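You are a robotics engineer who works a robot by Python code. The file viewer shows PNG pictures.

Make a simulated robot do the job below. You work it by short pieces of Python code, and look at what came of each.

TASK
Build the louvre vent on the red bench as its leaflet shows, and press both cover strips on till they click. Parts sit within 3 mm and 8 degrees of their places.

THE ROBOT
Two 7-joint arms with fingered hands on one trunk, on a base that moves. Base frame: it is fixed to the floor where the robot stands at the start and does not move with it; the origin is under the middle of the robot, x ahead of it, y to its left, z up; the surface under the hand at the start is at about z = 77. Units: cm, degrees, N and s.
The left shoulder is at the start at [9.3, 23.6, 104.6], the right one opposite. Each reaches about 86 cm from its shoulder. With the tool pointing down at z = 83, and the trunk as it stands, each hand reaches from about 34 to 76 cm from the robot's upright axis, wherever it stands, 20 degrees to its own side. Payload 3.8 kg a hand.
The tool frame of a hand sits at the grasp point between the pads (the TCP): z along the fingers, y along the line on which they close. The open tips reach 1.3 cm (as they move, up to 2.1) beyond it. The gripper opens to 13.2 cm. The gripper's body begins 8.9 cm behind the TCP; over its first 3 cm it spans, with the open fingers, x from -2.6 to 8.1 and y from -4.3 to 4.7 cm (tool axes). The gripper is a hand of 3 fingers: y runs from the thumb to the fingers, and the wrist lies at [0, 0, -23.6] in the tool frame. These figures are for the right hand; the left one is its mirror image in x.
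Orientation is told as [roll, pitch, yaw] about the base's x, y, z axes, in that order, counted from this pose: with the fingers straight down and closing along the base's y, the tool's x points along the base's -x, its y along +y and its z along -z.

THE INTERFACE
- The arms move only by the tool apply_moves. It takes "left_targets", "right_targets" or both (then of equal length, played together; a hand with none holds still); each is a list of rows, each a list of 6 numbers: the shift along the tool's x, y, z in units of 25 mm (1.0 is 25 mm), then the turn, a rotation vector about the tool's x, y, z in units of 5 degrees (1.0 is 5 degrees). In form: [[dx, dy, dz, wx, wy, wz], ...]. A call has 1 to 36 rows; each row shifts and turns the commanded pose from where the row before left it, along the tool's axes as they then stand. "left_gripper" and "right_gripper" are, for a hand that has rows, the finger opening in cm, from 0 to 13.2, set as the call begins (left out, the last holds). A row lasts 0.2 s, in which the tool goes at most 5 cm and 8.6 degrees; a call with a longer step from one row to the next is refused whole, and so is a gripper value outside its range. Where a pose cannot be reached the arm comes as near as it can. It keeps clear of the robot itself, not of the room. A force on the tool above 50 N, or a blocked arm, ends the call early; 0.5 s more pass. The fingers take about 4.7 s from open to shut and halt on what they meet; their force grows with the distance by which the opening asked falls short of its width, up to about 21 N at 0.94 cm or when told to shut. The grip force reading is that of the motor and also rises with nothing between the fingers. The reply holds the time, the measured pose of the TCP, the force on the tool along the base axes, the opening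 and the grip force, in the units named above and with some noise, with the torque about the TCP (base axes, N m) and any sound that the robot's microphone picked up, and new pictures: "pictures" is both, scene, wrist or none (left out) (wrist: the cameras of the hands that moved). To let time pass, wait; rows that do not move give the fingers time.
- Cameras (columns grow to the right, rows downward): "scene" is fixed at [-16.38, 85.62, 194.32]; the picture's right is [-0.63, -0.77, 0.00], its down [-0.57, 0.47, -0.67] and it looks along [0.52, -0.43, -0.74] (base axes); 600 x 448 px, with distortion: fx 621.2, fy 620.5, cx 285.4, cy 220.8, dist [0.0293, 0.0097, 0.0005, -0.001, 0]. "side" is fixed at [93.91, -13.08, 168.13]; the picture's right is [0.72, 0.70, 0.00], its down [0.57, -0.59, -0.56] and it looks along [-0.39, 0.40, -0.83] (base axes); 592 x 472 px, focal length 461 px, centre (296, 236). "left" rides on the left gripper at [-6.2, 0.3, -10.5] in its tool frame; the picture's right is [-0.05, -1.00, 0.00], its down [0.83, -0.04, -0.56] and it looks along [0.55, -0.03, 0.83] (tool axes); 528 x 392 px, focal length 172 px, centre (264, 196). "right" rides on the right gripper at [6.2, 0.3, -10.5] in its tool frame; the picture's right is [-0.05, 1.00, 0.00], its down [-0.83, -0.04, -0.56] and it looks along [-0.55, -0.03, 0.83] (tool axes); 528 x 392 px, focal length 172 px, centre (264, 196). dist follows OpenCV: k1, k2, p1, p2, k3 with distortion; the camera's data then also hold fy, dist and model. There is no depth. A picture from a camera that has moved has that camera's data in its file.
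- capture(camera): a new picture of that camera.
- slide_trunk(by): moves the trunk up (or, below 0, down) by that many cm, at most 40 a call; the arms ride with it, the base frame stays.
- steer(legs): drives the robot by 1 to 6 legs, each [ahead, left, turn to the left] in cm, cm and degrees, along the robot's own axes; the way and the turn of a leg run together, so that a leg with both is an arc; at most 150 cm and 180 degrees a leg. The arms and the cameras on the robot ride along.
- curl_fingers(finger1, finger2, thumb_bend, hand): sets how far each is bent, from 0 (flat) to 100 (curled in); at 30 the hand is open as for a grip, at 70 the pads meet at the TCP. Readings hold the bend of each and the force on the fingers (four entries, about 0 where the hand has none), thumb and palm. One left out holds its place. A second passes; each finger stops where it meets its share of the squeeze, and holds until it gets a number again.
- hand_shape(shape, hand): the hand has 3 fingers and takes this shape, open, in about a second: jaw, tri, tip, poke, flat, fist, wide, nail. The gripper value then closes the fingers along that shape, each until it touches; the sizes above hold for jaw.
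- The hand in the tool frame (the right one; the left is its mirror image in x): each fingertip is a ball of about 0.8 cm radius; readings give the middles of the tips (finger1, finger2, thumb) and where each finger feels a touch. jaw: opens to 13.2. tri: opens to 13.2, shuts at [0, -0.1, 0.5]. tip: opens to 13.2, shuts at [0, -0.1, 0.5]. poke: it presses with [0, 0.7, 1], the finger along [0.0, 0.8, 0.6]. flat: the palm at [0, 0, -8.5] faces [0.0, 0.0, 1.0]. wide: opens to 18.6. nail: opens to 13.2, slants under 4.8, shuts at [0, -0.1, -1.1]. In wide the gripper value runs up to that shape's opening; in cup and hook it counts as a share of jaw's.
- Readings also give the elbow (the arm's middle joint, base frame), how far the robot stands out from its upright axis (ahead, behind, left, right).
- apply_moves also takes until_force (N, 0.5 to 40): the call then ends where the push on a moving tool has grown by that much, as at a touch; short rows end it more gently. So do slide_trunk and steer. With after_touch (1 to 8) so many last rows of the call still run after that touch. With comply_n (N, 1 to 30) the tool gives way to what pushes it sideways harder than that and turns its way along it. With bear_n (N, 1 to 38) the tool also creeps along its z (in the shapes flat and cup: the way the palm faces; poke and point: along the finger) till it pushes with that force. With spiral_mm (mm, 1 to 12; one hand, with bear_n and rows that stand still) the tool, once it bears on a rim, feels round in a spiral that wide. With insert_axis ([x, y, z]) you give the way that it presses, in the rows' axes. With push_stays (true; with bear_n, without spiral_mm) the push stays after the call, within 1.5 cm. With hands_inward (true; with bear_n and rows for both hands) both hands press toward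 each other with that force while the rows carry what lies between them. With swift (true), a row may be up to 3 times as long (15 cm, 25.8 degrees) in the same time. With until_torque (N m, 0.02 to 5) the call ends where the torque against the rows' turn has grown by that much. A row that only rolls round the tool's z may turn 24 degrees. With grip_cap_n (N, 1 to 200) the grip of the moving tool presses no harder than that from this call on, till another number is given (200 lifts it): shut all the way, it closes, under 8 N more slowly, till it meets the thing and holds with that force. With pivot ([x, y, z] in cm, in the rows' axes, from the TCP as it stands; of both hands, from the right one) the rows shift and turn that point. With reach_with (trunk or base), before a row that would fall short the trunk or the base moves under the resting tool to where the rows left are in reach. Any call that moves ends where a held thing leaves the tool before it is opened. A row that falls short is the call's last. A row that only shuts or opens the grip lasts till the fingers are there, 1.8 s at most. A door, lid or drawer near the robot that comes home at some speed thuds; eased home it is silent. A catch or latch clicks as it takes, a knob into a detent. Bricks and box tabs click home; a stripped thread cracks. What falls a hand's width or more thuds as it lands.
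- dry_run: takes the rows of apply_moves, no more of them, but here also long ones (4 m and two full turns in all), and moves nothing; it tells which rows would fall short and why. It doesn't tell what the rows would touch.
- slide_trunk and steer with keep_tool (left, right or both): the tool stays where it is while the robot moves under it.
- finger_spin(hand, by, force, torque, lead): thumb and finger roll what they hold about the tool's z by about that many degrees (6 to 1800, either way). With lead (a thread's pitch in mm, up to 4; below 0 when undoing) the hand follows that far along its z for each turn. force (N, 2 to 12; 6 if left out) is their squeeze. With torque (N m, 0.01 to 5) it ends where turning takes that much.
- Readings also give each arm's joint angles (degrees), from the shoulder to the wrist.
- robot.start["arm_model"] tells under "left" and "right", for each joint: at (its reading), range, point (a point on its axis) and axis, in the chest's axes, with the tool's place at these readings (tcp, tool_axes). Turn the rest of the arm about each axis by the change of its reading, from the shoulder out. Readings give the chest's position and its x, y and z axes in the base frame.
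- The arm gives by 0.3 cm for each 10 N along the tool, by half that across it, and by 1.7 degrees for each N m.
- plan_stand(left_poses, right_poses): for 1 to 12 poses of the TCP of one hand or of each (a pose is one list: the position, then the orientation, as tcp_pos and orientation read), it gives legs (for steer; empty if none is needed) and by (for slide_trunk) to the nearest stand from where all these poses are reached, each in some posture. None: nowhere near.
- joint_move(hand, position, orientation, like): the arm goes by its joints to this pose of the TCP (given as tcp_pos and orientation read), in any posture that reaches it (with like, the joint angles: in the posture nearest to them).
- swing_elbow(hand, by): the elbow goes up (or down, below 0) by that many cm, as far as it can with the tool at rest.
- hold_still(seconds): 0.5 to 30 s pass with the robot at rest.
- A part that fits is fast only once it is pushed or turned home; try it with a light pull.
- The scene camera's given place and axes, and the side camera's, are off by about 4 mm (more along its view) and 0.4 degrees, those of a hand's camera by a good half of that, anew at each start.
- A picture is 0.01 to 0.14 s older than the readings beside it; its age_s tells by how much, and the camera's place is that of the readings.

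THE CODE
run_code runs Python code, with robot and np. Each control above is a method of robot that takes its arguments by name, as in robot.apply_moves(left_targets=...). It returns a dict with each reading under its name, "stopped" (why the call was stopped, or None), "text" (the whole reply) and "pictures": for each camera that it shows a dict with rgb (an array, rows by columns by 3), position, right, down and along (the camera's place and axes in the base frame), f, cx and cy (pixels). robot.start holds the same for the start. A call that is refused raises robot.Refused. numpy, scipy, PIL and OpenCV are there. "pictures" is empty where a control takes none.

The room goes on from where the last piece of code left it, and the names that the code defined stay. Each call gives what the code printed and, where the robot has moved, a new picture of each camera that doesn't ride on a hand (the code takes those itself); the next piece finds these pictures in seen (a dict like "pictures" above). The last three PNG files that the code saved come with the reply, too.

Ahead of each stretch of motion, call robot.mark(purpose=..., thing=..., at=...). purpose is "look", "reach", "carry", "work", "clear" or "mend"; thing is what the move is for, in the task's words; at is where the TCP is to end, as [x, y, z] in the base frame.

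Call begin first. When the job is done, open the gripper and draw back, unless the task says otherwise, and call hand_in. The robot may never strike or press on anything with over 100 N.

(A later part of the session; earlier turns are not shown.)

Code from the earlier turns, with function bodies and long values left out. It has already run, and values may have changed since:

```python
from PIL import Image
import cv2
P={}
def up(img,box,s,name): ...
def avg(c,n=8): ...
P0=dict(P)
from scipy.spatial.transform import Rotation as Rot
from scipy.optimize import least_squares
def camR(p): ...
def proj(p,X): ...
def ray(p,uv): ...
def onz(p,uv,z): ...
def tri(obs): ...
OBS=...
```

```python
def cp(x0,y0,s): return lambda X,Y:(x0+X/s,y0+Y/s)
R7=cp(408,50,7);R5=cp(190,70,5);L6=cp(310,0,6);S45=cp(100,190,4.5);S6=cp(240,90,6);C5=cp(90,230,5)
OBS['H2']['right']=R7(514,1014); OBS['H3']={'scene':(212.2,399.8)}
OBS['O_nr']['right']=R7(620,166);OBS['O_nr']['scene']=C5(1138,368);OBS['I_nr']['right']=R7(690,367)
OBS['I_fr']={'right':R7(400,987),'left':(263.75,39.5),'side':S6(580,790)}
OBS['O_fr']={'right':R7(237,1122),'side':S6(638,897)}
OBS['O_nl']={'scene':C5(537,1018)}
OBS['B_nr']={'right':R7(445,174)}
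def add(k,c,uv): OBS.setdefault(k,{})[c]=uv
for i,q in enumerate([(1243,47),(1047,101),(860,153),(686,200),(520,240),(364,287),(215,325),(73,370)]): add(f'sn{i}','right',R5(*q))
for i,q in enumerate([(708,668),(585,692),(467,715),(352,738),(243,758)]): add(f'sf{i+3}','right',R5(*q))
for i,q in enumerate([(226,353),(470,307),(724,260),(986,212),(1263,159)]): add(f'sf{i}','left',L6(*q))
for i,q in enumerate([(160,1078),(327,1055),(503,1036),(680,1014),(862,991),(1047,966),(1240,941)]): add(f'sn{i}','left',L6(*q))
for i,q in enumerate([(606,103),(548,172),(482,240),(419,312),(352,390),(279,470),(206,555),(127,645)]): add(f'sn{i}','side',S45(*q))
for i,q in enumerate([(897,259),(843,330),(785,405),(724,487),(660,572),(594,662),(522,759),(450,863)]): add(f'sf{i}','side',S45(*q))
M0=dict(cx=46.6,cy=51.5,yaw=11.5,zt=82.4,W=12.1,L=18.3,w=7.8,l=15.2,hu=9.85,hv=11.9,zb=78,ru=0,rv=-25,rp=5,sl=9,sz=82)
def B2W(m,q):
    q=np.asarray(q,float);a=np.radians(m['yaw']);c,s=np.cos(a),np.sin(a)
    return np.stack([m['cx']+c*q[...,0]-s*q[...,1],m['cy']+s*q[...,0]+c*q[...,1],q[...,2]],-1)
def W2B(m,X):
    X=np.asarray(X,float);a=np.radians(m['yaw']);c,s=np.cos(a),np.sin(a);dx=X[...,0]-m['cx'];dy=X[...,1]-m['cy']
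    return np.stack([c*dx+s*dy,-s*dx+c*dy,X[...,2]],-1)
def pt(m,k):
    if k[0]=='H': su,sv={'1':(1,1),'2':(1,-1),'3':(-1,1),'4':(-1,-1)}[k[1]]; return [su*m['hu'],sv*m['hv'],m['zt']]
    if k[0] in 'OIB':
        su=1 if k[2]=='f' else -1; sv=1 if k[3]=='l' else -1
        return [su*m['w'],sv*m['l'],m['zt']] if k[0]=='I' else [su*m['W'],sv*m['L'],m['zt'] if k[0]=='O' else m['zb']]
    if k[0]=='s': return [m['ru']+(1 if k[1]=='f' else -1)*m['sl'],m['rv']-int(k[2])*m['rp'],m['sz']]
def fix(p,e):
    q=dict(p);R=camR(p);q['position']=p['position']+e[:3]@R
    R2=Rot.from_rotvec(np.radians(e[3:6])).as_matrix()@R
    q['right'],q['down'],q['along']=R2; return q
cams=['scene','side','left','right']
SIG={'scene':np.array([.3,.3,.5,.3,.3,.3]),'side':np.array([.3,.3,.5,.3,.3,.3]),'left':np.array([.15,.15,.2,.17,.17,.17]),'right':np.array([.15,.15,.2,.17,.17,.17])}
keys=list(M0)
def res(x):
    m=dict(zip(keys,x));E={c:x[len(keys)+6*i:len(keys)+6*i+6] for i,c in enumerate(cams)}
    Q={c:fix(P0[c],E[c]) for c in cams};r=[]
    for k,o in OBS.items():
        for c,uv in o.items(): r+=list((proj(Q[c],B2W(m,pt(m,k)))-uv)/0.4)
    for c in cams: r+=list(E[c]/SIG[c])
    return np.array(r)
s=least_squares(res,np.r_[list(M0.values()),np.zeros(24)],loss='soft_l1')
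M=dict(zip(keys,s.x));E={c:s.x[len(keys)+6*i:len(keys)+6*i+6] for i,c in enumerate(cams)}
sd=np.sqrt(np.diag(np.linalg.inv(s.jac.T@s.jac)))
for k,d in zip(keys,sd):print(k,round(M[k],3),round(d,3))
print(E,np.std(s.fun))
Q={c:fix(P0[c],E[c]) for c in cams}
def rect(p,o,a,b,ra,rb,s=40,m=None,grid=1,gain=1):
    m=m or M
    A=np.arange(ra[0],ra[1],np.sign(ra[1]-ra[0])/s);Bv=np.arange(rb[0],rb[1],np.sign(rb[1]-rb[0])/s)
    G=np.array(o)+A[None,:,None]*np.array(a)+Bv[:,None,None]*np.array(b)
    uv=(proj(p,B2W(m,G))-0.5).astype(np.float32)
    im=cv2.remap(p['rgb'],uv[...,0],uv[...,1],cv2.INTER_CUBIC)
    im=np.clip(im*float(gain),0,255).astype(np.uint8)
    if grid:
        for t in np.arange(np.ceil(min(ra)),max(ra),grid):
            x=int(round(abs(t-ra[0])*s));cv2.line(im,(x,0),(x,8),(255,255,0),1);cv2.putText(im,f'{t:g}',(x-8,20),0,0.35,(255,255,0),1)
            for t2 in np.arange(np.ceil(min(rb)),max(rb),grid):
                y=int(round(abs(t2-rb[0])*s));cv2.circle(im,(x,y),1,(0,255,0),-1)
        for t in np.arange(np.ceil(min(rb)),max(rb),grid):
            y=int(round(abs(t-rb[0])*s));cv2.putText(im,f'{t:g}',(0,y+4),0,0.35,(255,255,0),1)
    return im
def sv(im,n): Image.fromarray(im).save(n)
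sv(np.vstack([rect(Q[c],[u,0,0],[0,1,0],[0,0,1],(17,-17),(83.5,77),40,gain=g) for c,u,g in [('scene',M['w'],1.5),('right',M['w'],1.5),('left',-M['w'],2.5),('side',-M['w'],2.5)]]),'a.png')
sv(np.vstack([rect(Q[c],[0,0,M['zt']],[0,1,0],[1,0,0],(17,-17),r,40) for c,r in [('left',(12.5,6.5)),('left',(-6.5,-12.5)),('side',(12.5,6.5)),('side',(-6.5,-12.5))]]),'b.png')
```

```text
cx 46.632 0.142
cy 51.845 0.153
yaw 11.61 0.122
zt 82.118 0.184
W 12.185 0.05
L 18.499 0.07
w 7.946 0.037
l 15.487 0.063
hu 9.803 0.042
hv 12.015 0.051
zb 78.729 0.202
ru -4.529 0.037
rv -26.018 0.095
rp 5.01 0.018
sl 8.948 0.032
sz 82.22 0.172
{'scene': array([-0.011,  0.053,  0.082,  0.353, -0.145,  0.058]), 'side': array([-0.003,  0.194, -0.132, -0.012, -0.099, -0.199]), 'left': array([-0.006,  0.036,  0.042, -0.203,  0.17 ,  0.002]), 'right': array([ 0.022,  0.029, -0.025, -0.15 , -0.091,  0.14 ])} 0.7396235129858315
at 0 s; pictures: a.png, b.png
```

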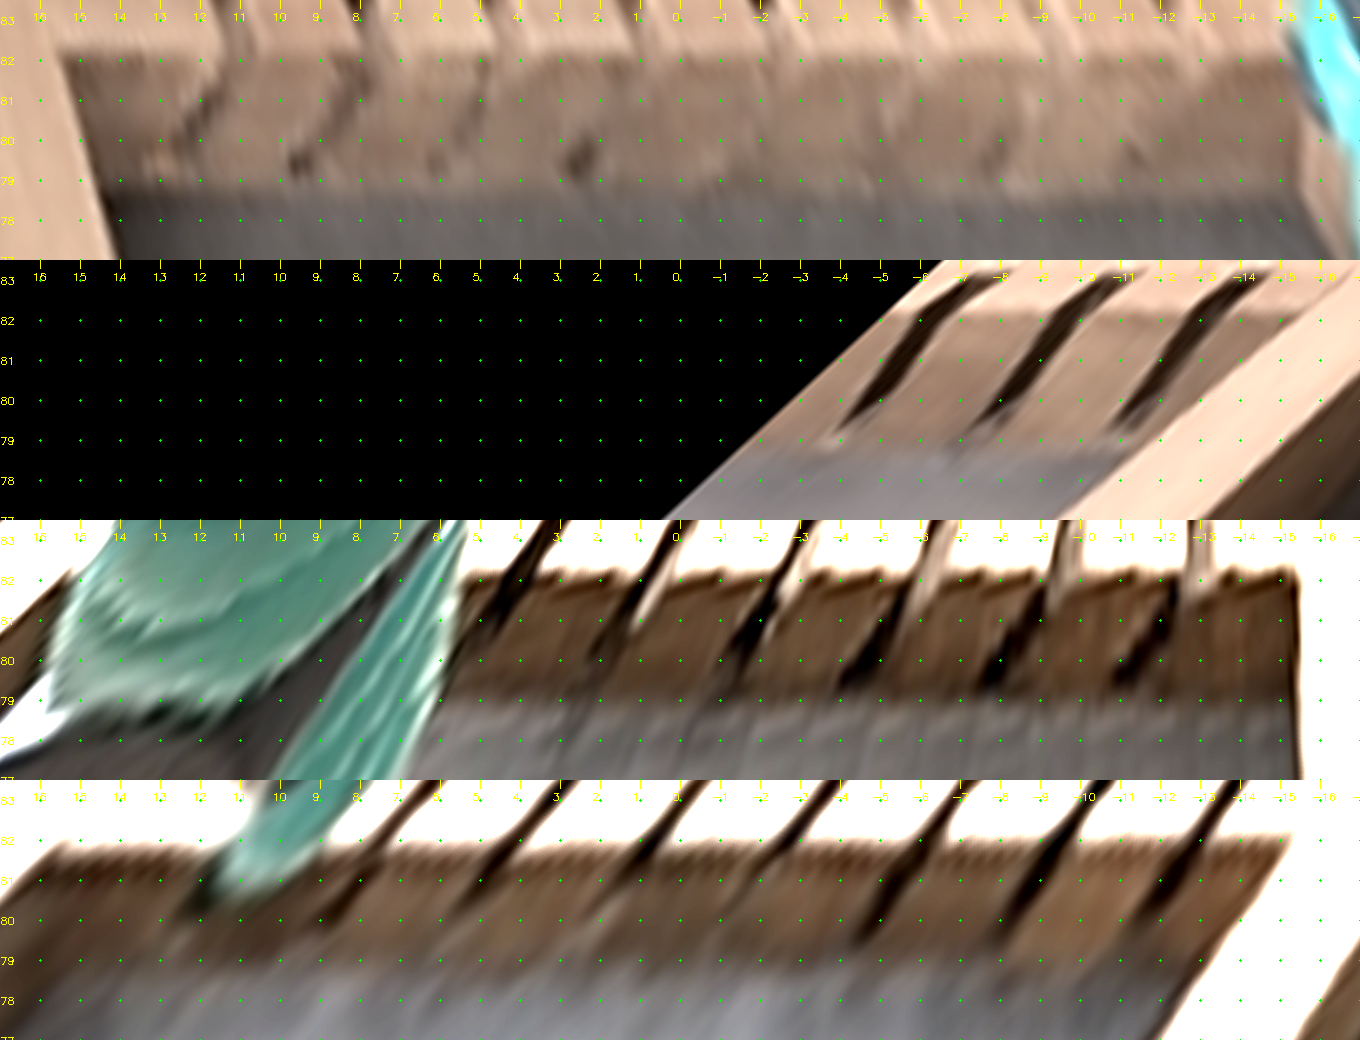

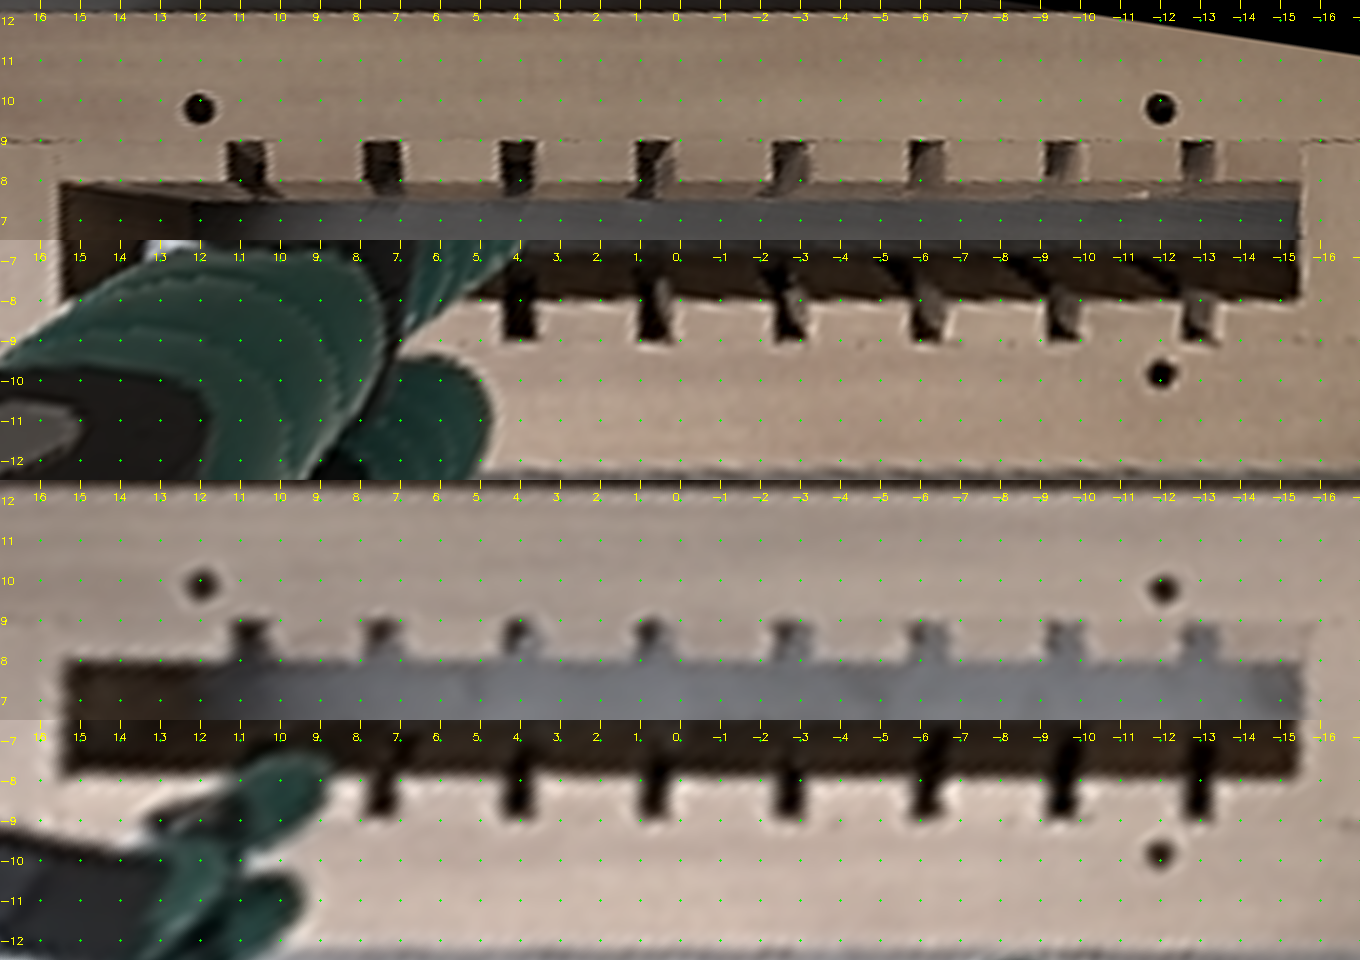

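```python
C=cp(0,120,5)
src=np.float32([C(-20,560),C(765,48),C(1057,590),C(358,1170)])-0.5
Hm=cv2.getPerspectiveTransform(src,np.float32([[0,0],[1400,0],[1400,1000],[0,1000]]))
sv(cv2.warpPerspective(P0['scene']['rgb'],Hm,(1400,1000),flags=cv2.INTER_LANCZOS4),'a.png')
st={'A_rn':{'side':S45(533,906),'right':R5(287,795)},'A_rf':{'side':S45(602,950),'right':R5(306,849)},
'B_rn':{'side':S45(667,998),'right':R5(326,882)},'B_rf':{'side':S45(737,1046),'right':R5(341,927)},
'A_ln':{'side':S45(957,315),'left':L6(255,118)}}
for k,o in st.items():
    X,r=tri([(Q[c],np.array(uv)) for c,uv in o.items()]);print(k,W2B(M,X),r)
sv(rect(Q['side'],[0,0,81.3],[0,1,0],[1,0,0],(-22,-66),(22,4),30,gain=1.8),'b.png')
sv(np.vstack([rect(Q[c],[0,M['rv']-i*M['rp']+d,0],[1,0,0],[0,0,1],(-16,7),(83.5,77.5),50,gain=1.7) for c,i,d in [('left',3,.3),('left',4,.3),('right',0,-.3),('scene',7,.3)]]),'c.png')
```

```text
A_rn [  8.156 -60.466  81.007] [-0.047  0.027  0.072  0.01 ]
A_rf [ 11.683 -60.461  81.32 ] [-0.283  0.177  0.469  0.063]
B_rn [ 14.911 -60.46   80.747] [-0.093  0.061  0.165  0.022]
B_rf [ 18.382 -60.53   80.987] [-0.221  0.154  0.421  0.053]
A_ln [  8.272 -26.647  80.981] [0.059 0.006 0.019 0.023]
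at 0 s; pictures: a.png, b.png, c.png
```

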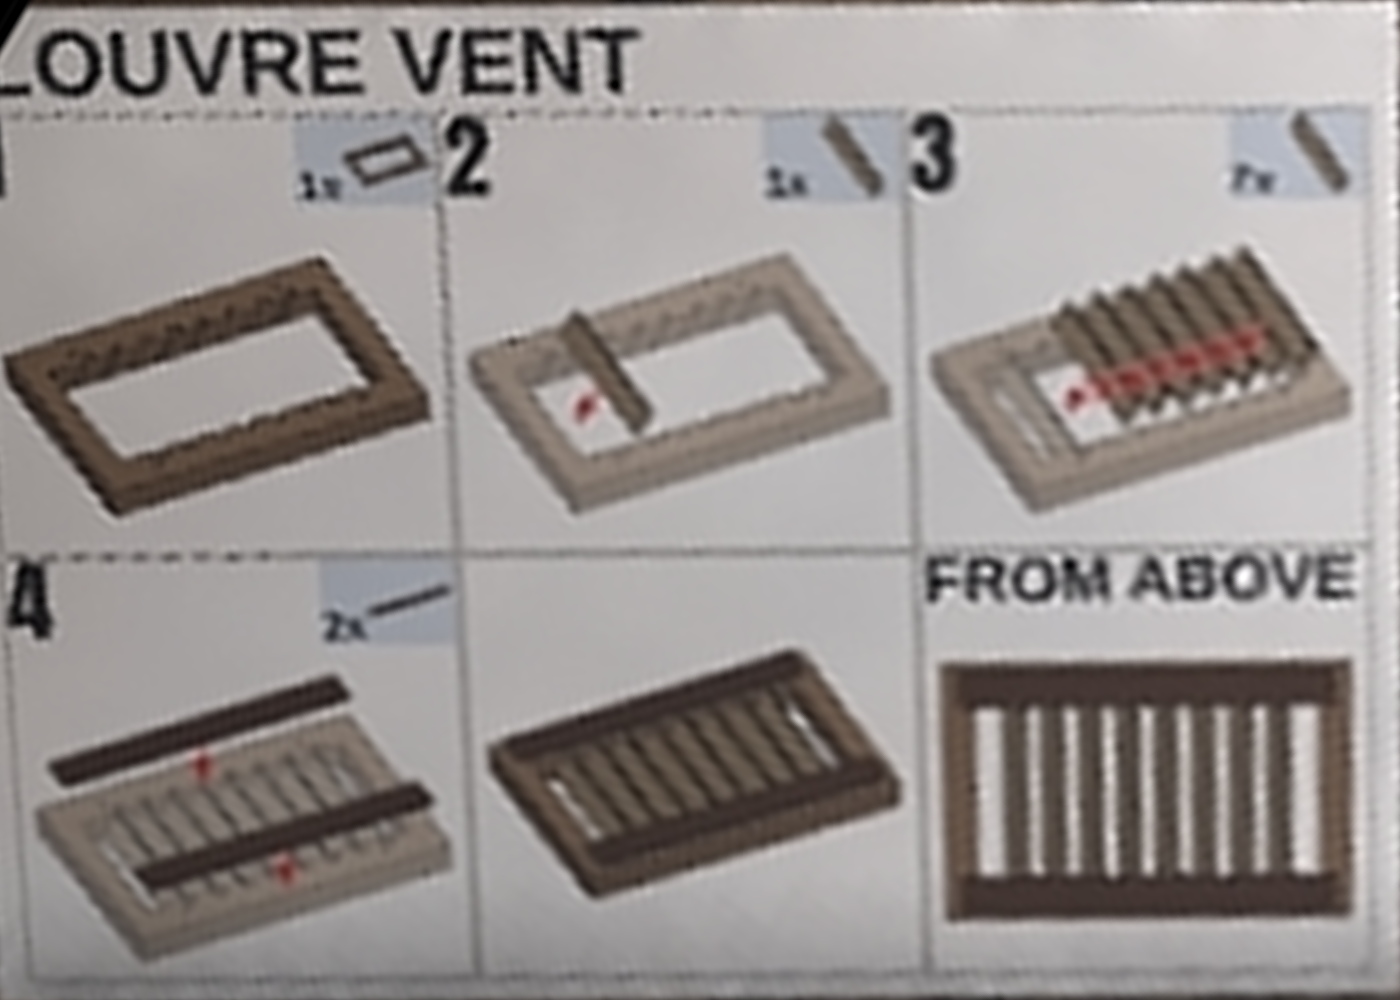

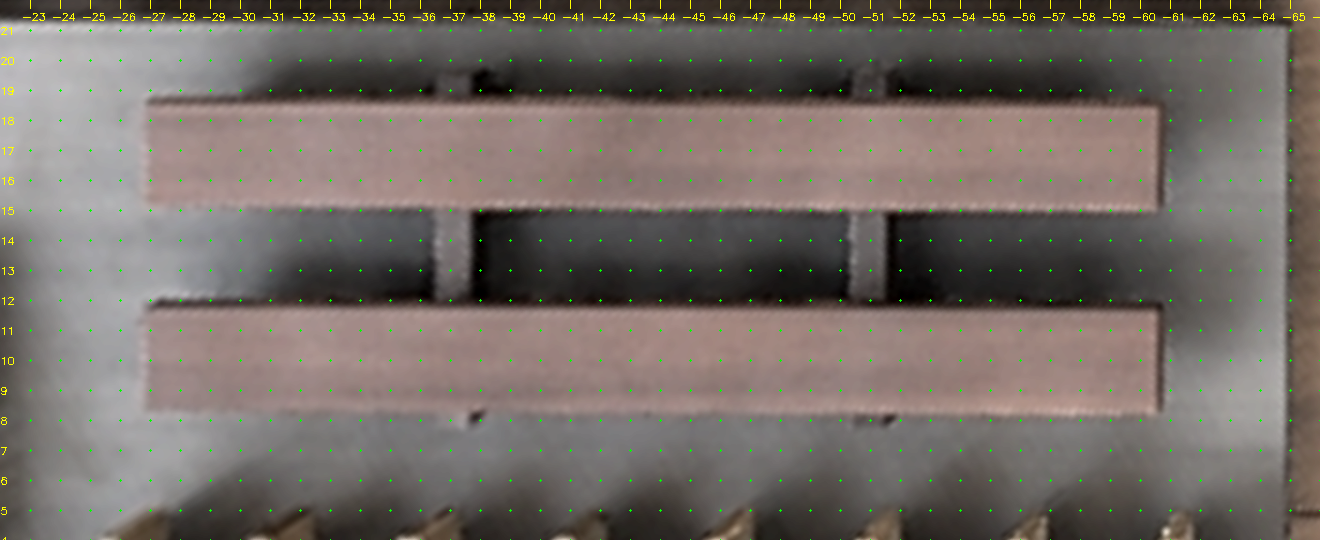

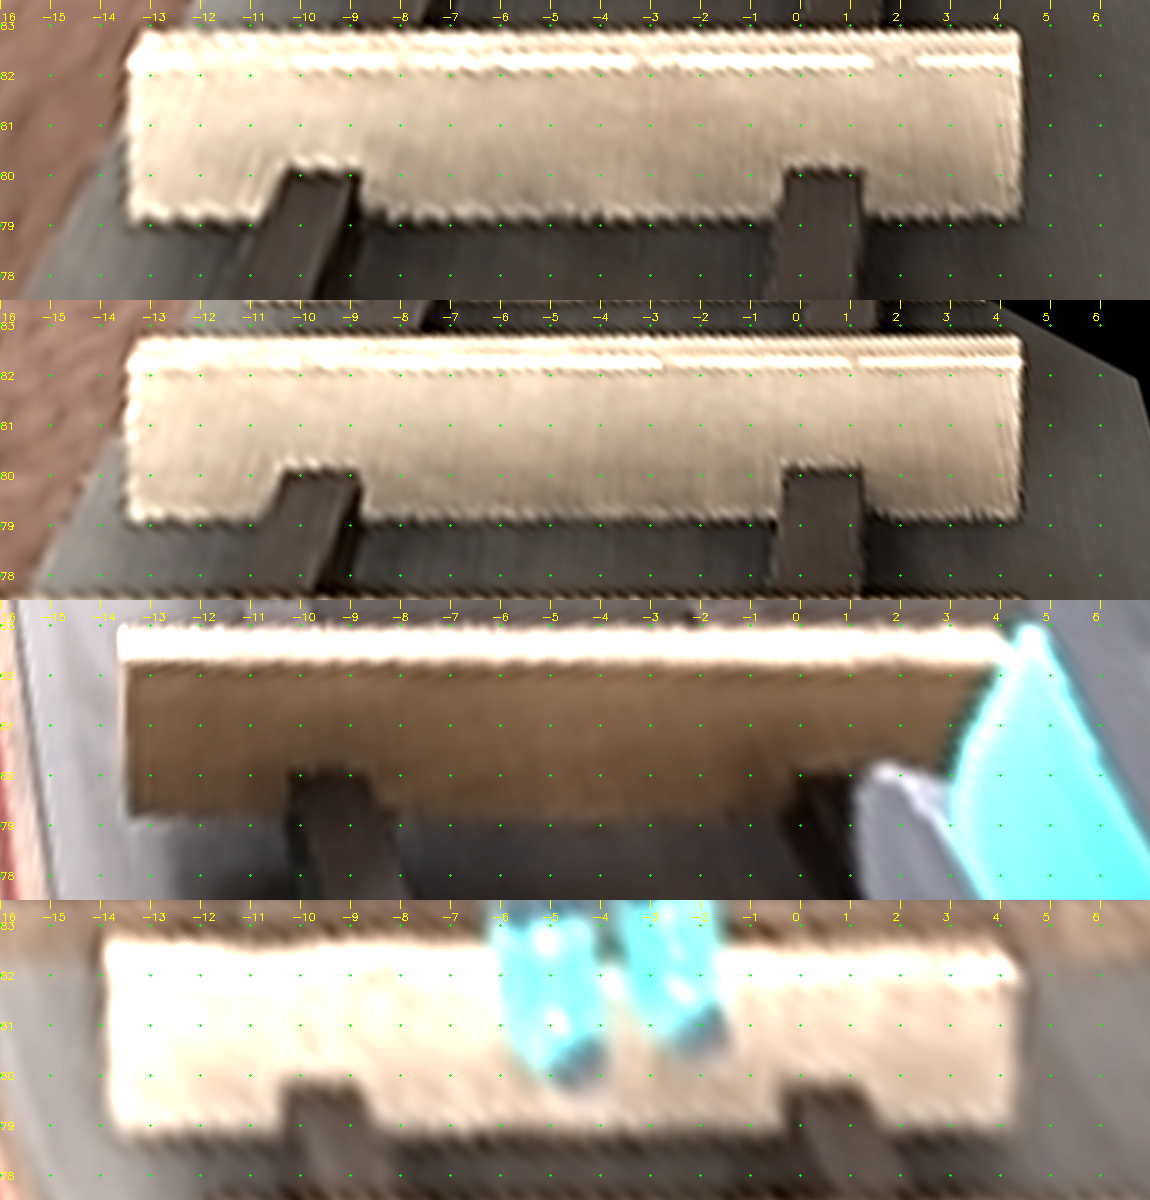

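```python
R0=np.diag([-1.,1,-1])
def o2R(o): return Rot.from_euler('xyz',o,degrees=True).as_matrix()@R0
def R2o(R): return Rot.from_matrix(R@R0).as_euler('xyz',degrees=True)
def pose(u,v,z,roll=0,dy=0,pitch=0): return list(B2W(M,[u,v,z]))+[roll,pitch,M['yaw']+dy]
fl=lambda L:[[float(a) for a in p] for p in L]
sl=[pose(-4.5,-26,82),pose(-4.5,-61,82),pose(-4.5,-61,90),pose(-4.5,-26,90),pose(0,10.8,82,35),pose(0,-13,82,35),pose(0,-17,88,35),pose(0,7,88,35)]
print(robot.plan_stand(left_poses=fl(sl))['text'])
for dy in (90,-90):
    sp=[pose(10,-43.5,81,0,dy),pose(16.7,-43.5,81,0,dy),pose(16.7,-43.5,88,0,dy),pose(9.8,0,83,0,dy),pose(9.8,0,88,0,dy),pose(-9.8,0,83,0,dy),pose(9.8,12,84,0,dy),pose(9.8,12,87,0,dy)]
    print(dy,robot.plan_stand(left_poses=fl(sp))['text'])
    print(dy,robot.plan_stand(left_poses=fl(sp+[sl[2],sl[3],sl[4],sl[6]]))['text'])
AM=robot.start['arm_model']
def fk(h,q):
    a=AM[h];R=np.eye(3);t=np.zeros(3);pts=[]
    for i in range(7):
        p=np.array(a['point'][i]);Ri=Rot.from_rotvec(np.array(a['axis'][i])*np.radians(q[i]-a['at'][i])).as_matrix()
        pts.append(R@p+t)
        t=t+R@(p-Ri@p);R=R@Ri
    return R@np.array(a['tcp'])+t,R@np.array(a['tool_axes']).T,pts
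S0=robot.start
Cp=np.array(S0['chest position']);CR=np.array(S0['chest axes']).T
p,R,pts=fk('left',S0['left_joint angles']);print(Cp+CR@p,R2o(CR@R),[Cp+CR@x for x in pts])
```

```text
legs: [[0.0, 0.0, -15.0]]
by: 0.0
90 legs: [[7.5, 7.5, 0.0], [0.0, 0.0, -30.0]]
by: 0.0
90 legs: [[7.5, 7.5, 0.0], [0.0, 0.0, -30.0]]
by: 10.0
-90 legs: [[7.5, 7.5, 0.0], [0.0, 0.0, -30.0]]
by: 0.0
-90 legs: [[7.5, 7.5, 0.0], [0.0, 0.0, -30.0]]
by: 10.0
[ 46.959  37.531 100.323] [ 0.042 -0.013  0.034] [array([  6.445,  17.32 , 103.732]), array([  9.277,  23.54 , 104.654]), array([ 13.054,  32.342, 106.044]), array([ 24.198,  51.647, 110.652]), array([ 32.521,  48.788, 115.344]), array([ 46.946,  37.519, 123.953]), array([ 46.952,  37.524, 118.46 ])]
at 0 s; pictures: scene, side
```

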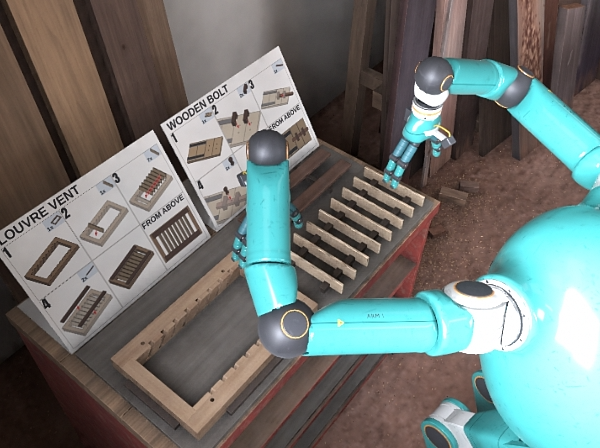

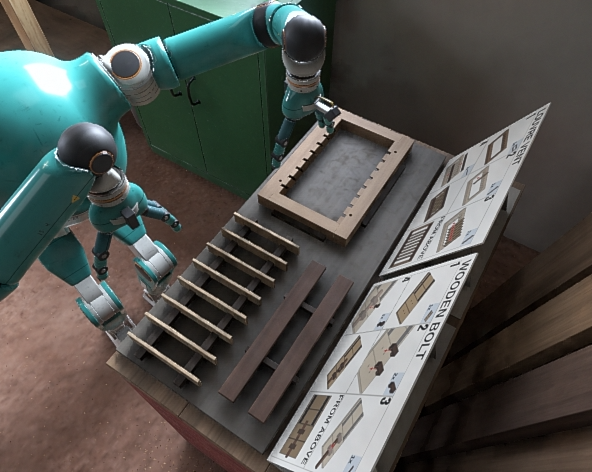

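```python
from scipy.spatial.transform import Slerp
def rows_from(p0,Ra,poses):
    rows=[];p=np.array(p0,float);R=Ra
    for q,Rn in poses:
        rows.append([float(x) for x in np.r_[R.T@(np.array(q)-p)/2.5,np.degrees(Rot.from_matrix(R.T@Rn).as_rotvec())/5]]);p=np.array(q,float);R=Rn
    return rows
def PR(ps): return np.array(ps[:3],float),o2R(ps[3:])
for i in range(4):
    p=robot.capture(camera='left')['pictures']['left'];print(p['position'],p['along'],p['right'])
print('feet',onz(Q['right'],(238,9),3),onz(Q['right'],(285,6),3), W2B(M,[0,0,0]))
print('bench front',W2B(M,onz(Q['side'],S45(28,775),78.5)))
def hyp(ps,b):
    Rz=Rot.from_euler('z',-b[2],degrees=True).as_matrix();p,R=PR(ps);return Rz@(p-[b[0],b[1],0]),Rz@R
seq=[pose(-4.5,-26,90),pose(-4.5,-26,82),pose(-4.5,-26,88),pose(0,7,88,35),pose(0,10.8,82,35),pose(0,-13,82,35),pose(0,-17,88,35),pose(-4.5,-41,88),pose(-4.5,-51,88),pose(-4.5,-61,88),pose(-4.5,-61,82)]
for b in [(0,0,0),(0,0,-15),(4,4,-15),(7.5,7.5,-30)]:
    print(b,robot.dry_run(left_targets=rows_from(S0['left_tcp_pos'],o2R(S0['left_orientation']),[hyp(x,b) for x in seq]))['text'])
```

```text
[ 53.17  37.86 110.6 ] [-0.554 -0.028 -0.832] [ 0.052 -0.999 -0.001]
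[ 53.17  37.86 110.6 ] [-0.554 -0.028 -0.832] [ 0.052 -0.999 -0.001]
[ 53.17  37.86 110.6 ] [-0.554 -0.028 -0.832] [ 0.052 -0.999 -0.001]
[ 53.17  37.86 110.6 ] [-0.554 -0.028 -0.832] [ 0.052 -0.999 -0.001]
feet [ 10.86  -10.417   3.   ] [10.977 10.075  3.   ] [-56.112 -41.4     0.   ]
bench front [-14.882 -67.434  78.5  ]
(0, 0, 0) left hand would fall short: row 10, 11 (row 10: the arm would meet the other arm; short by 1.0 cm and 0.0 degrees; the last pose is in reach with the trunk moved by 5.0 cm; with reach_with the robot looks for a place from which the rows are in reach)
left fingertips at the last pose, as now bent (base frame): [[54.3, -1.3, 81.3], [51.9, -1.8, 81.3], [56.1, -16.2, 81.4]]
(0, 0, -15) every row is in reach
left fingertips at the last pose, as now bent (base frame): [[52.8, 12.7, 81.4], [50.6, 11.7, 81.4], [58.4, -1.1, 81.4]]
(4, 4, -15) every row is in reach
left fingertips at the last pose, as now bent (base frame): [[49.9, 7.8, 81.4], [47.8, 6.8, 81.4], [55.5, -6.0, 81.4]]
(7.5, 7.5, -30) left hand would fall short: row 1, 2, 3, 4, 5, 6 (row 1: joint 2, 4 at its end (1 is at the shoulder); short by 2.5 cm and 4.0 degrees; another posture of the arm reaches the last pose; with reach_with the robot looks for a place from which the rows are in reach)
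left fingertips at the last pose, as now bent (base frame): [[44.9, 15.7, 81.4], [43.1, 14.1, 81.4], [53.9, 3.8, 81.5]]
at 0 s; pictures: scene, side
```

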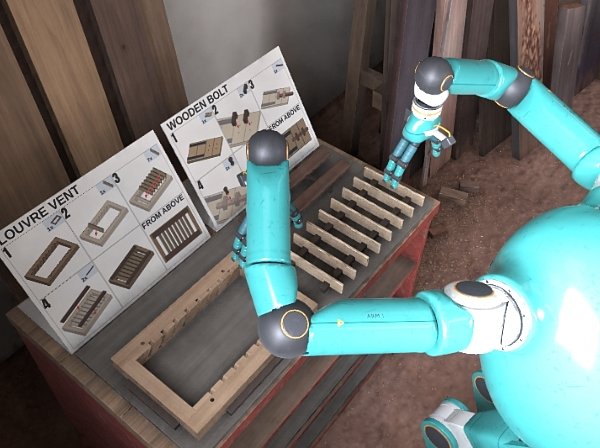

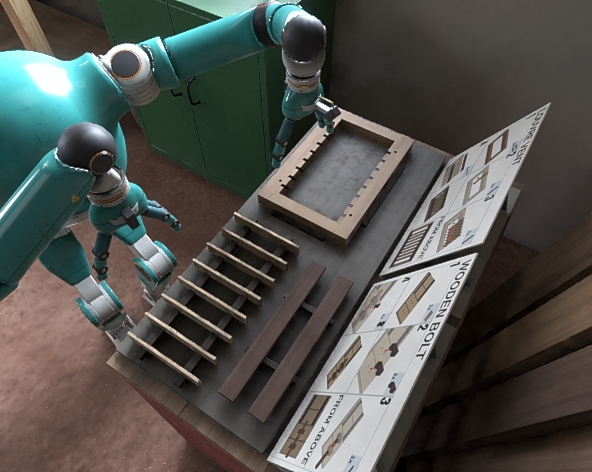

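```python
for b in [(4,4,-15),(5,6,-15),(6,5,-10),(8,4,0),(4,6,-20)]:
    print(b,'slats',robot.dry_run(left_targets=rows_from(S0['left_tcp_pos'],o2R(S0['left_orientation']),[hyp(x,b) for x in seq]))['text'].split('\n')[0])
    for dy in (90,-90):
        sp=[pose(10,-43.5,88,0,dy),pose(10,-43.5,81,0,dy),pose(16.7,-43.5,81,0,dy),pose(16.7,-43.5,88,0,dy),pose(9.8,0,88,0,dy),pose(9.8,0,83,0,dy),pose(9.8,12,87,0,dy),pose(9.8,12,84,0,dy),pose(9.8,-12,84,0,dy),pose(-9.8,0,87,0,dy),pose(-9.8,0,83,0,dy),pose(-9.8,-12,86,0,dy),pose(-9.8,-12,84,0,dy),pose(-9.8,12,84,0,dy)]
        print(b,dy,robot.dry_run(left_targets=rows_from(S0['left_tcp_pos'],o2R(S0['left_orientation']),[hyp(x,b) for x in sp]))['text'].split('\n')[0])
    Rz=Rot.from_euler('z',b[2],degrees=True).as_matrix();sh=Rz@[9.3,23.6,104.6]+[b[0],b[1],0]
    print(sh,[round(np.linalg.norm(PR(x)[0]-23.6*PR(x)[1][:,2]-sh)) for x in seq+sp])
for n,a,b_ in [('top mid',(153,129.6),(483,245)),('bot mid',(211.4,238),(378,278)),('bot left',(71.6,354),(447,162))]:
    X,r=tri([(Q['scene'],np.array(a)),(Q['side'],np.array(b_))]);print(n,W2B(M,X),r)
```

```text
(4, 4, -15) slats every row is in reach
(4, 4, -15) 90 left hand would fall short: row 10, 11, 12, 14 (row 10: joint 2 at its end (1 is at the shoulder); short by 4.8 cm and 0.0 degrees; another posture of the arm reaches the last pose; with reach_with the robot looks for a place from which the rows are in reach)
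(4, 4, -15) -90 left hand would fall short: row 7, 8, 9, 10, 11, 12, 14 (row 7: joint 7 at its end (1 is at the shoulder); short by 5.9 cm and 0.0 degrees; another posture of the arm reaches the last pose; with reach_with the robot looks for a place from which the rows are in reach)
[ 19.091  24.389 104.6  ] [30, 28, 29, 36, 38, 33, 34, 35, 41, 49, 49, 48, 48, 54, 54, 48, 47, 54, 54, 43, 32, 31, 25, 25, 40]
(5, 6, -15) slats left hand would fall short: row 9, 10, 11 (row 9: the arm would meet the other arm; short by 1.1 cm and 0.0 degrees; the last pose is in reach with the trunk moved by 5.0 cm; with reach_with the robot looks for a place from which the rows are in reach)
(5, 6, -15) 90 left hand would fall short: row 10, 11, 12, 13, 14 (row 10: joint 2 at its end (1 is at the shoulder); short by 5.4 cm and 0.0 degrees; another posture of the arm reaches the last pose; with reach_with the robot looks for a place from which the rows are in reach)
(5, 6, -15) -90 left hand would fall short: row 7, 8, 10, 11, 12, 13, 14 (row 7: joint 7 at its end (1 is at the shoulder); short by 2.9 cm and 0.0 degrees; another posture of the arm reaches the last pose; with reach_with the robot looks for a place from which the rows are in reach)
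[ 20.091  26.389 104.6  ] [29, 27, 28, 34, 36, 32, 33, 35, 42, 50, 49, 48, 48, 53, 54, 46, 45, 52, 52, 42, 30, 29, 23, 23, 38]
(6, 5, -10) slats left hand would fall short: row 9, 10, 11 (row 9: the arm would meet the other arm; short by 5.1 cm and 0.0 degrees; the last pose is in reach with the trunk moved by 5.0 cm; with reach_with the robot looks for a place from which the rows are in reach)
(6, 5, -10) 90 left hand would fall short: row 10, 11, 13, 14 (row 10: joint 2 at its end (1 is at the shoulder); short by 2.1 cm and 0.0 degrees; another posture of the arm reaches the last pose; with reach_with the robot looks for a place from which the rows are in reach)
(6, 5, -10) -90 left hand would fall short: row 7, 8, 10, 11, 12, 13, 14 (row 7: joint 7 at its end (1 is at the shoulder); short by 3.8 cm and 0.0 degrees; another posture of the arm reaches the last pose; with reach_with the robot looks for a place from which the rows are in reach)
[ 19.257  26.627 104.6  ] [30, 28, 29, 34, 36, 33, 34, 36, 43, 50, 50, 49, 48, 54, 55, 46, 46, 52, 52, 42, 30, 29, 24, 23, 38]
(8, 4, 0) slats left hand would fall short: row 8, 9, 10, 11 (row 8: the arm would meet the other arm; short by 4.3 cm and 6.0 degrees; the last pose is in reach with the trunk moved by 5.0 cm; with reach_with the robot looks for a place from which the rows are in reach)
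(8, 4, 0) 90 every row is in reach
(8, 4, 0) -90 left hand would fall short: row 7, 8 (row 7: joint 7 at its end (1 is at the shoulder); short by 1.7 cm and 0.0 degrees; another posture of the arm reaches the last pose; with reach_with the robot looks for a place from which the rows are in reach)
[ 17.3  27.6 104.6] [32, 30, 31, 36, 37, 35, 36, 38, 45, 53, 52, 51, 51, 56, 57, 47, 47, 53, 53, 44, 30, 30, 25, 25, 38]
(4, 6, -20) slats every row is in reach
(4, 6, -20) 90 left hand would fall short: row 10, 11, 12, 13, 14 (row 10: joint 2 at its end (1 is at the shoulder); short by 8.7 cm and 0.0 degrees; another posture of the arm reaches the last pose; with reach_with the robot looks for a place from which the rows are in reach)
(4, 6, -20) -90 left hand would fall short: row 7, 8, 10, 11, 12, 13, 14 (row 7: joint 7 at its end (1 is at the shoulder); short by 4.1 cm and 0.0 degrees; another posture of the arm reaches the last pose; with reach_with the robot looks for a place from which the rows are in reach)
[ 20.811  24.996 104.6  ] [28, 27, 28, 34, 36, 31, 32, 34, 40, 48, 48, 47, 46, 52, 53, 46, 46, 53, 52, 42, 30, 30, 23, 23, 39]
top mid [ 37.371 -20.75  103.179] [-0.043 -0.018 -0.032  0.008]
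bot mid [ 22.027 -20.563  76.777] [ 0.319  0.068  0.292 -0.045]
bot left [22.153 21.5   76.979] [ 1.542  0.621  1.989 -0.496]
at 0 s; pictures: scene, side
```

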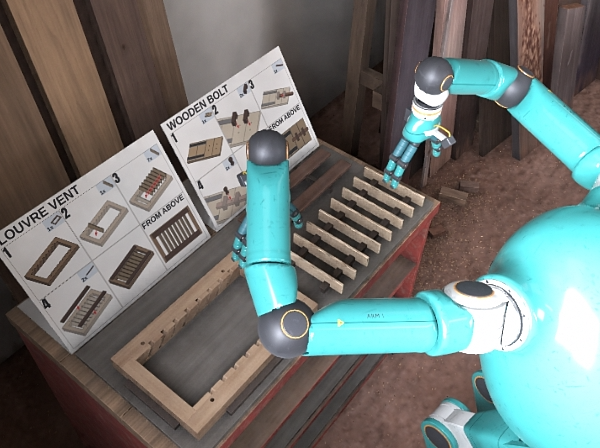

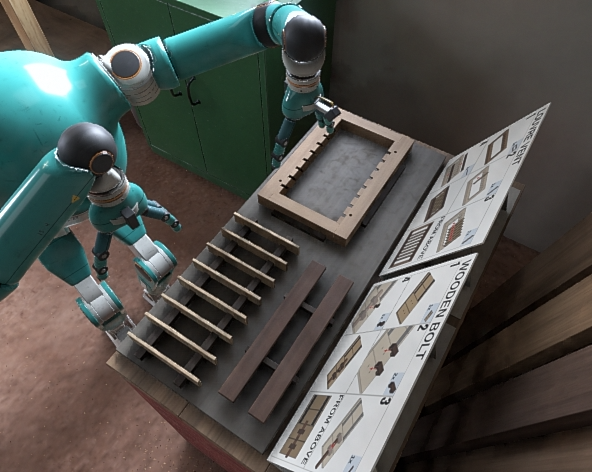

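```python
for uv in [(350,150),(400,170),(430,175),(480,155),(520,160),(575,110)]: print(uv,onz(Q['scene'],uv,0))
for uv in [(370,470),(450,400),(510,280)]: print('side',uv,onz(Q['side'],uv,0))
for uv in [(150,160),(245,200)]: print('green',uv,onz(Q['side'],uv,0))
b=(8,4,0)
rp=[(np.array([40,-29,98.]),o2R([0,0,-25]))]*(len(seq))
print(robot.dry_run(left_targets=rows_from(S0['left_tcp_pos'],o2R(S0['left_orientation']),[hyp(x,b) for x in seq]),right_targets=rows_from(S0['right_tcp_pos'],o2R(S0['right_orientation']),rp))['text'])
up(P0['scene']['rgb'],(300,0,600,260),4,'a.png')
```

```text
(350, 150) [134.059 -77.507   0.   ]
(400, 170) [109.749 -85.721   0.   ]
(430, 175) [ 98.928 -93.79    0.   ]
(480, 155) [  93.317 -121.841    0.   ]
(520, 160) [  79.506 -133.289    0.   ]
(575, 110) [  84.898 -184.783    0.   ]
side (370, 470) [96.602 19.029  0.   ]
side (450, 400) [103.079  56.227   0.   ]
side (510, 280) [ 94.051 114.647   0.   ]
green (150, 160) [-69.203  51.897   0.   ]
green (245, 200) [-16.389  67.364   0.   ]
every row is in reach
left fingertips at the last pose, as now bent (base frame): [[46.3, -5.3, 81.3], [43.9, -5.8, 81.3], [48.1, -20.2, 81.4]]
right fingertips at the last pose, as now bent (base frame): [[42.1, -21.8, 97.6], [44.2, -22.8, 97.6], [36.9, -35.8, 97.7]]
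at 0 s; pictures: scene, side, a.png
```

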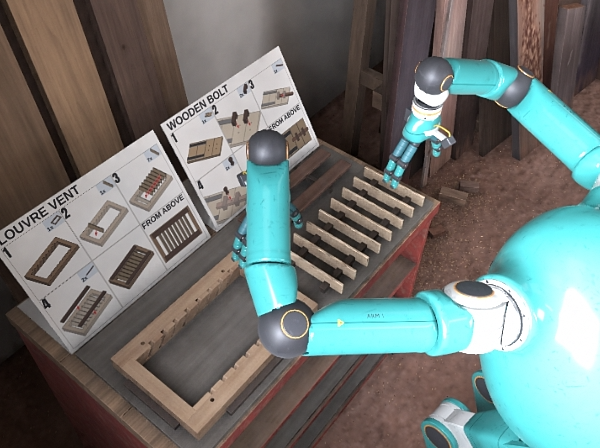

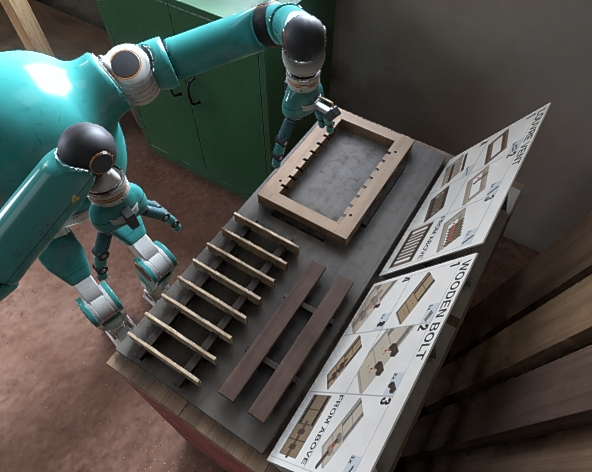

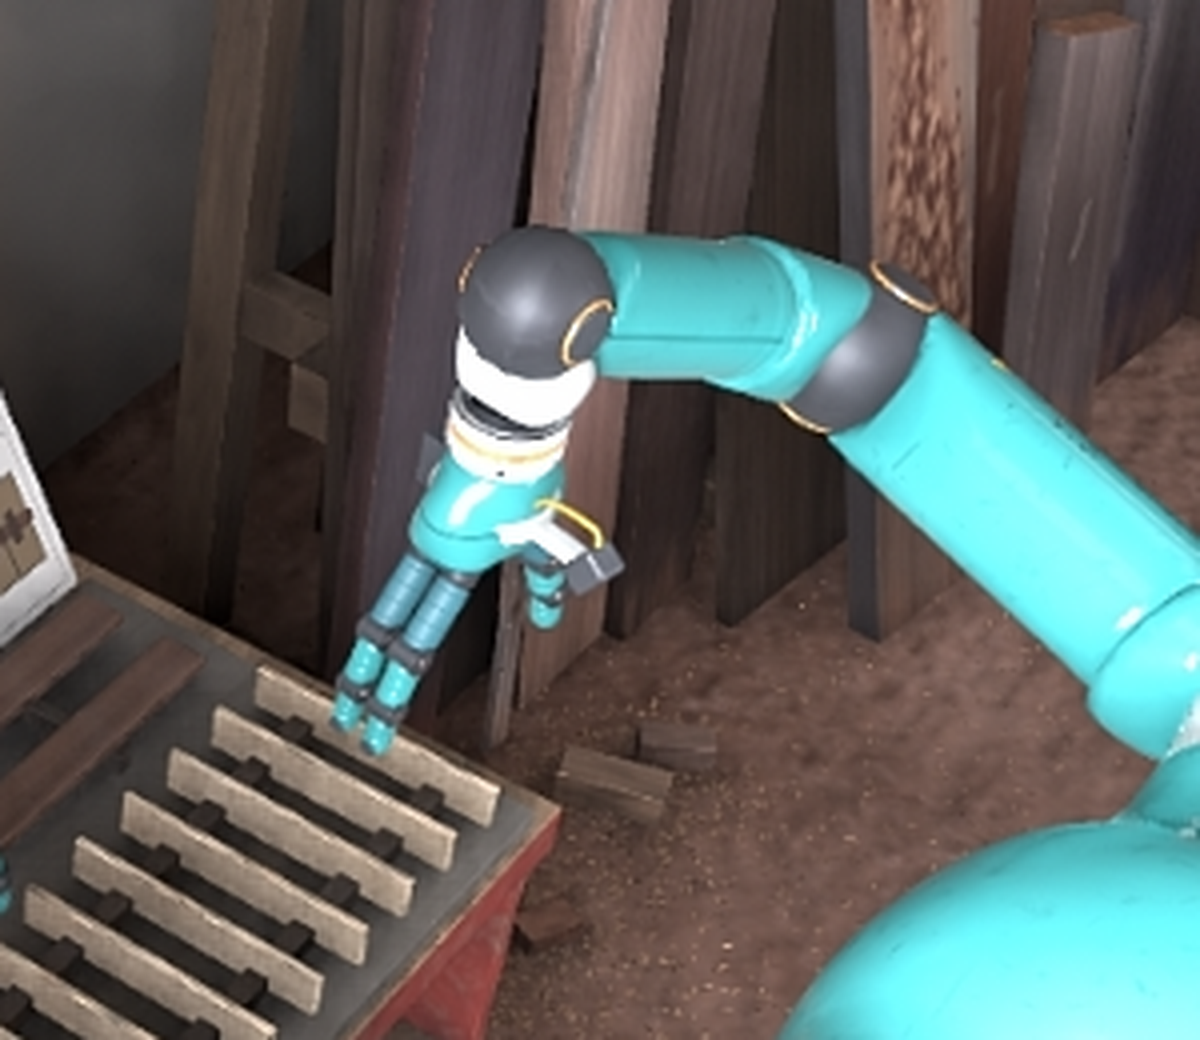

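```python
robot.mark(purpose='reach',thing='first slat',at=[54.9,41.6,100.4])
r=robot.steer(legs=[[8,4,0]]);print(r['text']);LAST=r
VIEWS={}
VIEWS['v0']=(P0['left'],S0)
VIEWS['v1']=(avg('left',4),r)
up(VIEWS['v1'][0]['rgb'],(0,0,528,392),2,'a.png')
```

```text
time_s: 1.5
left_tcp_pos: [55.19, 41.43, 100.28]
left_orientation: [-0.1, 0.0, 0.0]
left_wrist_force: [0.3, 0.1, 0.4]
left_ft_torque: [0.01, 0.02, 0.05]
left_grip_width: 13.17
left_grip_force: 0.1
left_shape: jaw
left_bend: [30.0, 30.0, 30.0]
left_finger forces: [0.1, 0.1, 0.1, 0.0, 0.1, 0.0]
left_fingertips: [[-1.22, 7.34, 0.51], [1.15, 7.35, 0.44], [0.05, -7.55, 0.39]]
left_joint angles: [97.1, 91.4, -36.3, 99.6, -76.1, 115.2, -52.0]
left_elbow: [32.31, 55.65, 110.79]
right_tcp_pos: [52.17, 3.14, 100.12]
right_orientation: [-0.1, -0.2, 0.0]
right_wrist_force: [0.1, 0.4, 0.3]
right_ft_torque: [0.0, 0.02, -0.01]
right_grip_width: 13.18
right_grip_force: 0.2
right_shape: jaw
right_bend: [30.0, 30.0, 30.0]
right_finger forces: [0.0, 0.0, 0.0, 0.1, 0.1, 0.0]
right_fingertips: [[1.23, 7.36, 0.46], [-1.17, 7.41, 0.51], [0.02, -7.58, 0.36]]
right_joint angles: [122.2, 38.9, -49.9, 98.0, 101.6, -115.2, 0.2]
right_elbow: [49.15, -23.49, 110.69]
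trunk travel left (down, up): [-34.8, 13.4]
robot x, y, heading: [7.94, 3.99, -0.2]
stands out: [55.8, 28.0, 58.6, 33.9]
chest position: [12.92, 4.08, 104.68]
chest axes: [[0.8721, -0.0001, -0.4894], [0.0, 1.0, -0.0002], [0.4894, 0.0002, 0.8721]]
at 1 s; pictures: scene, side, a.png
```

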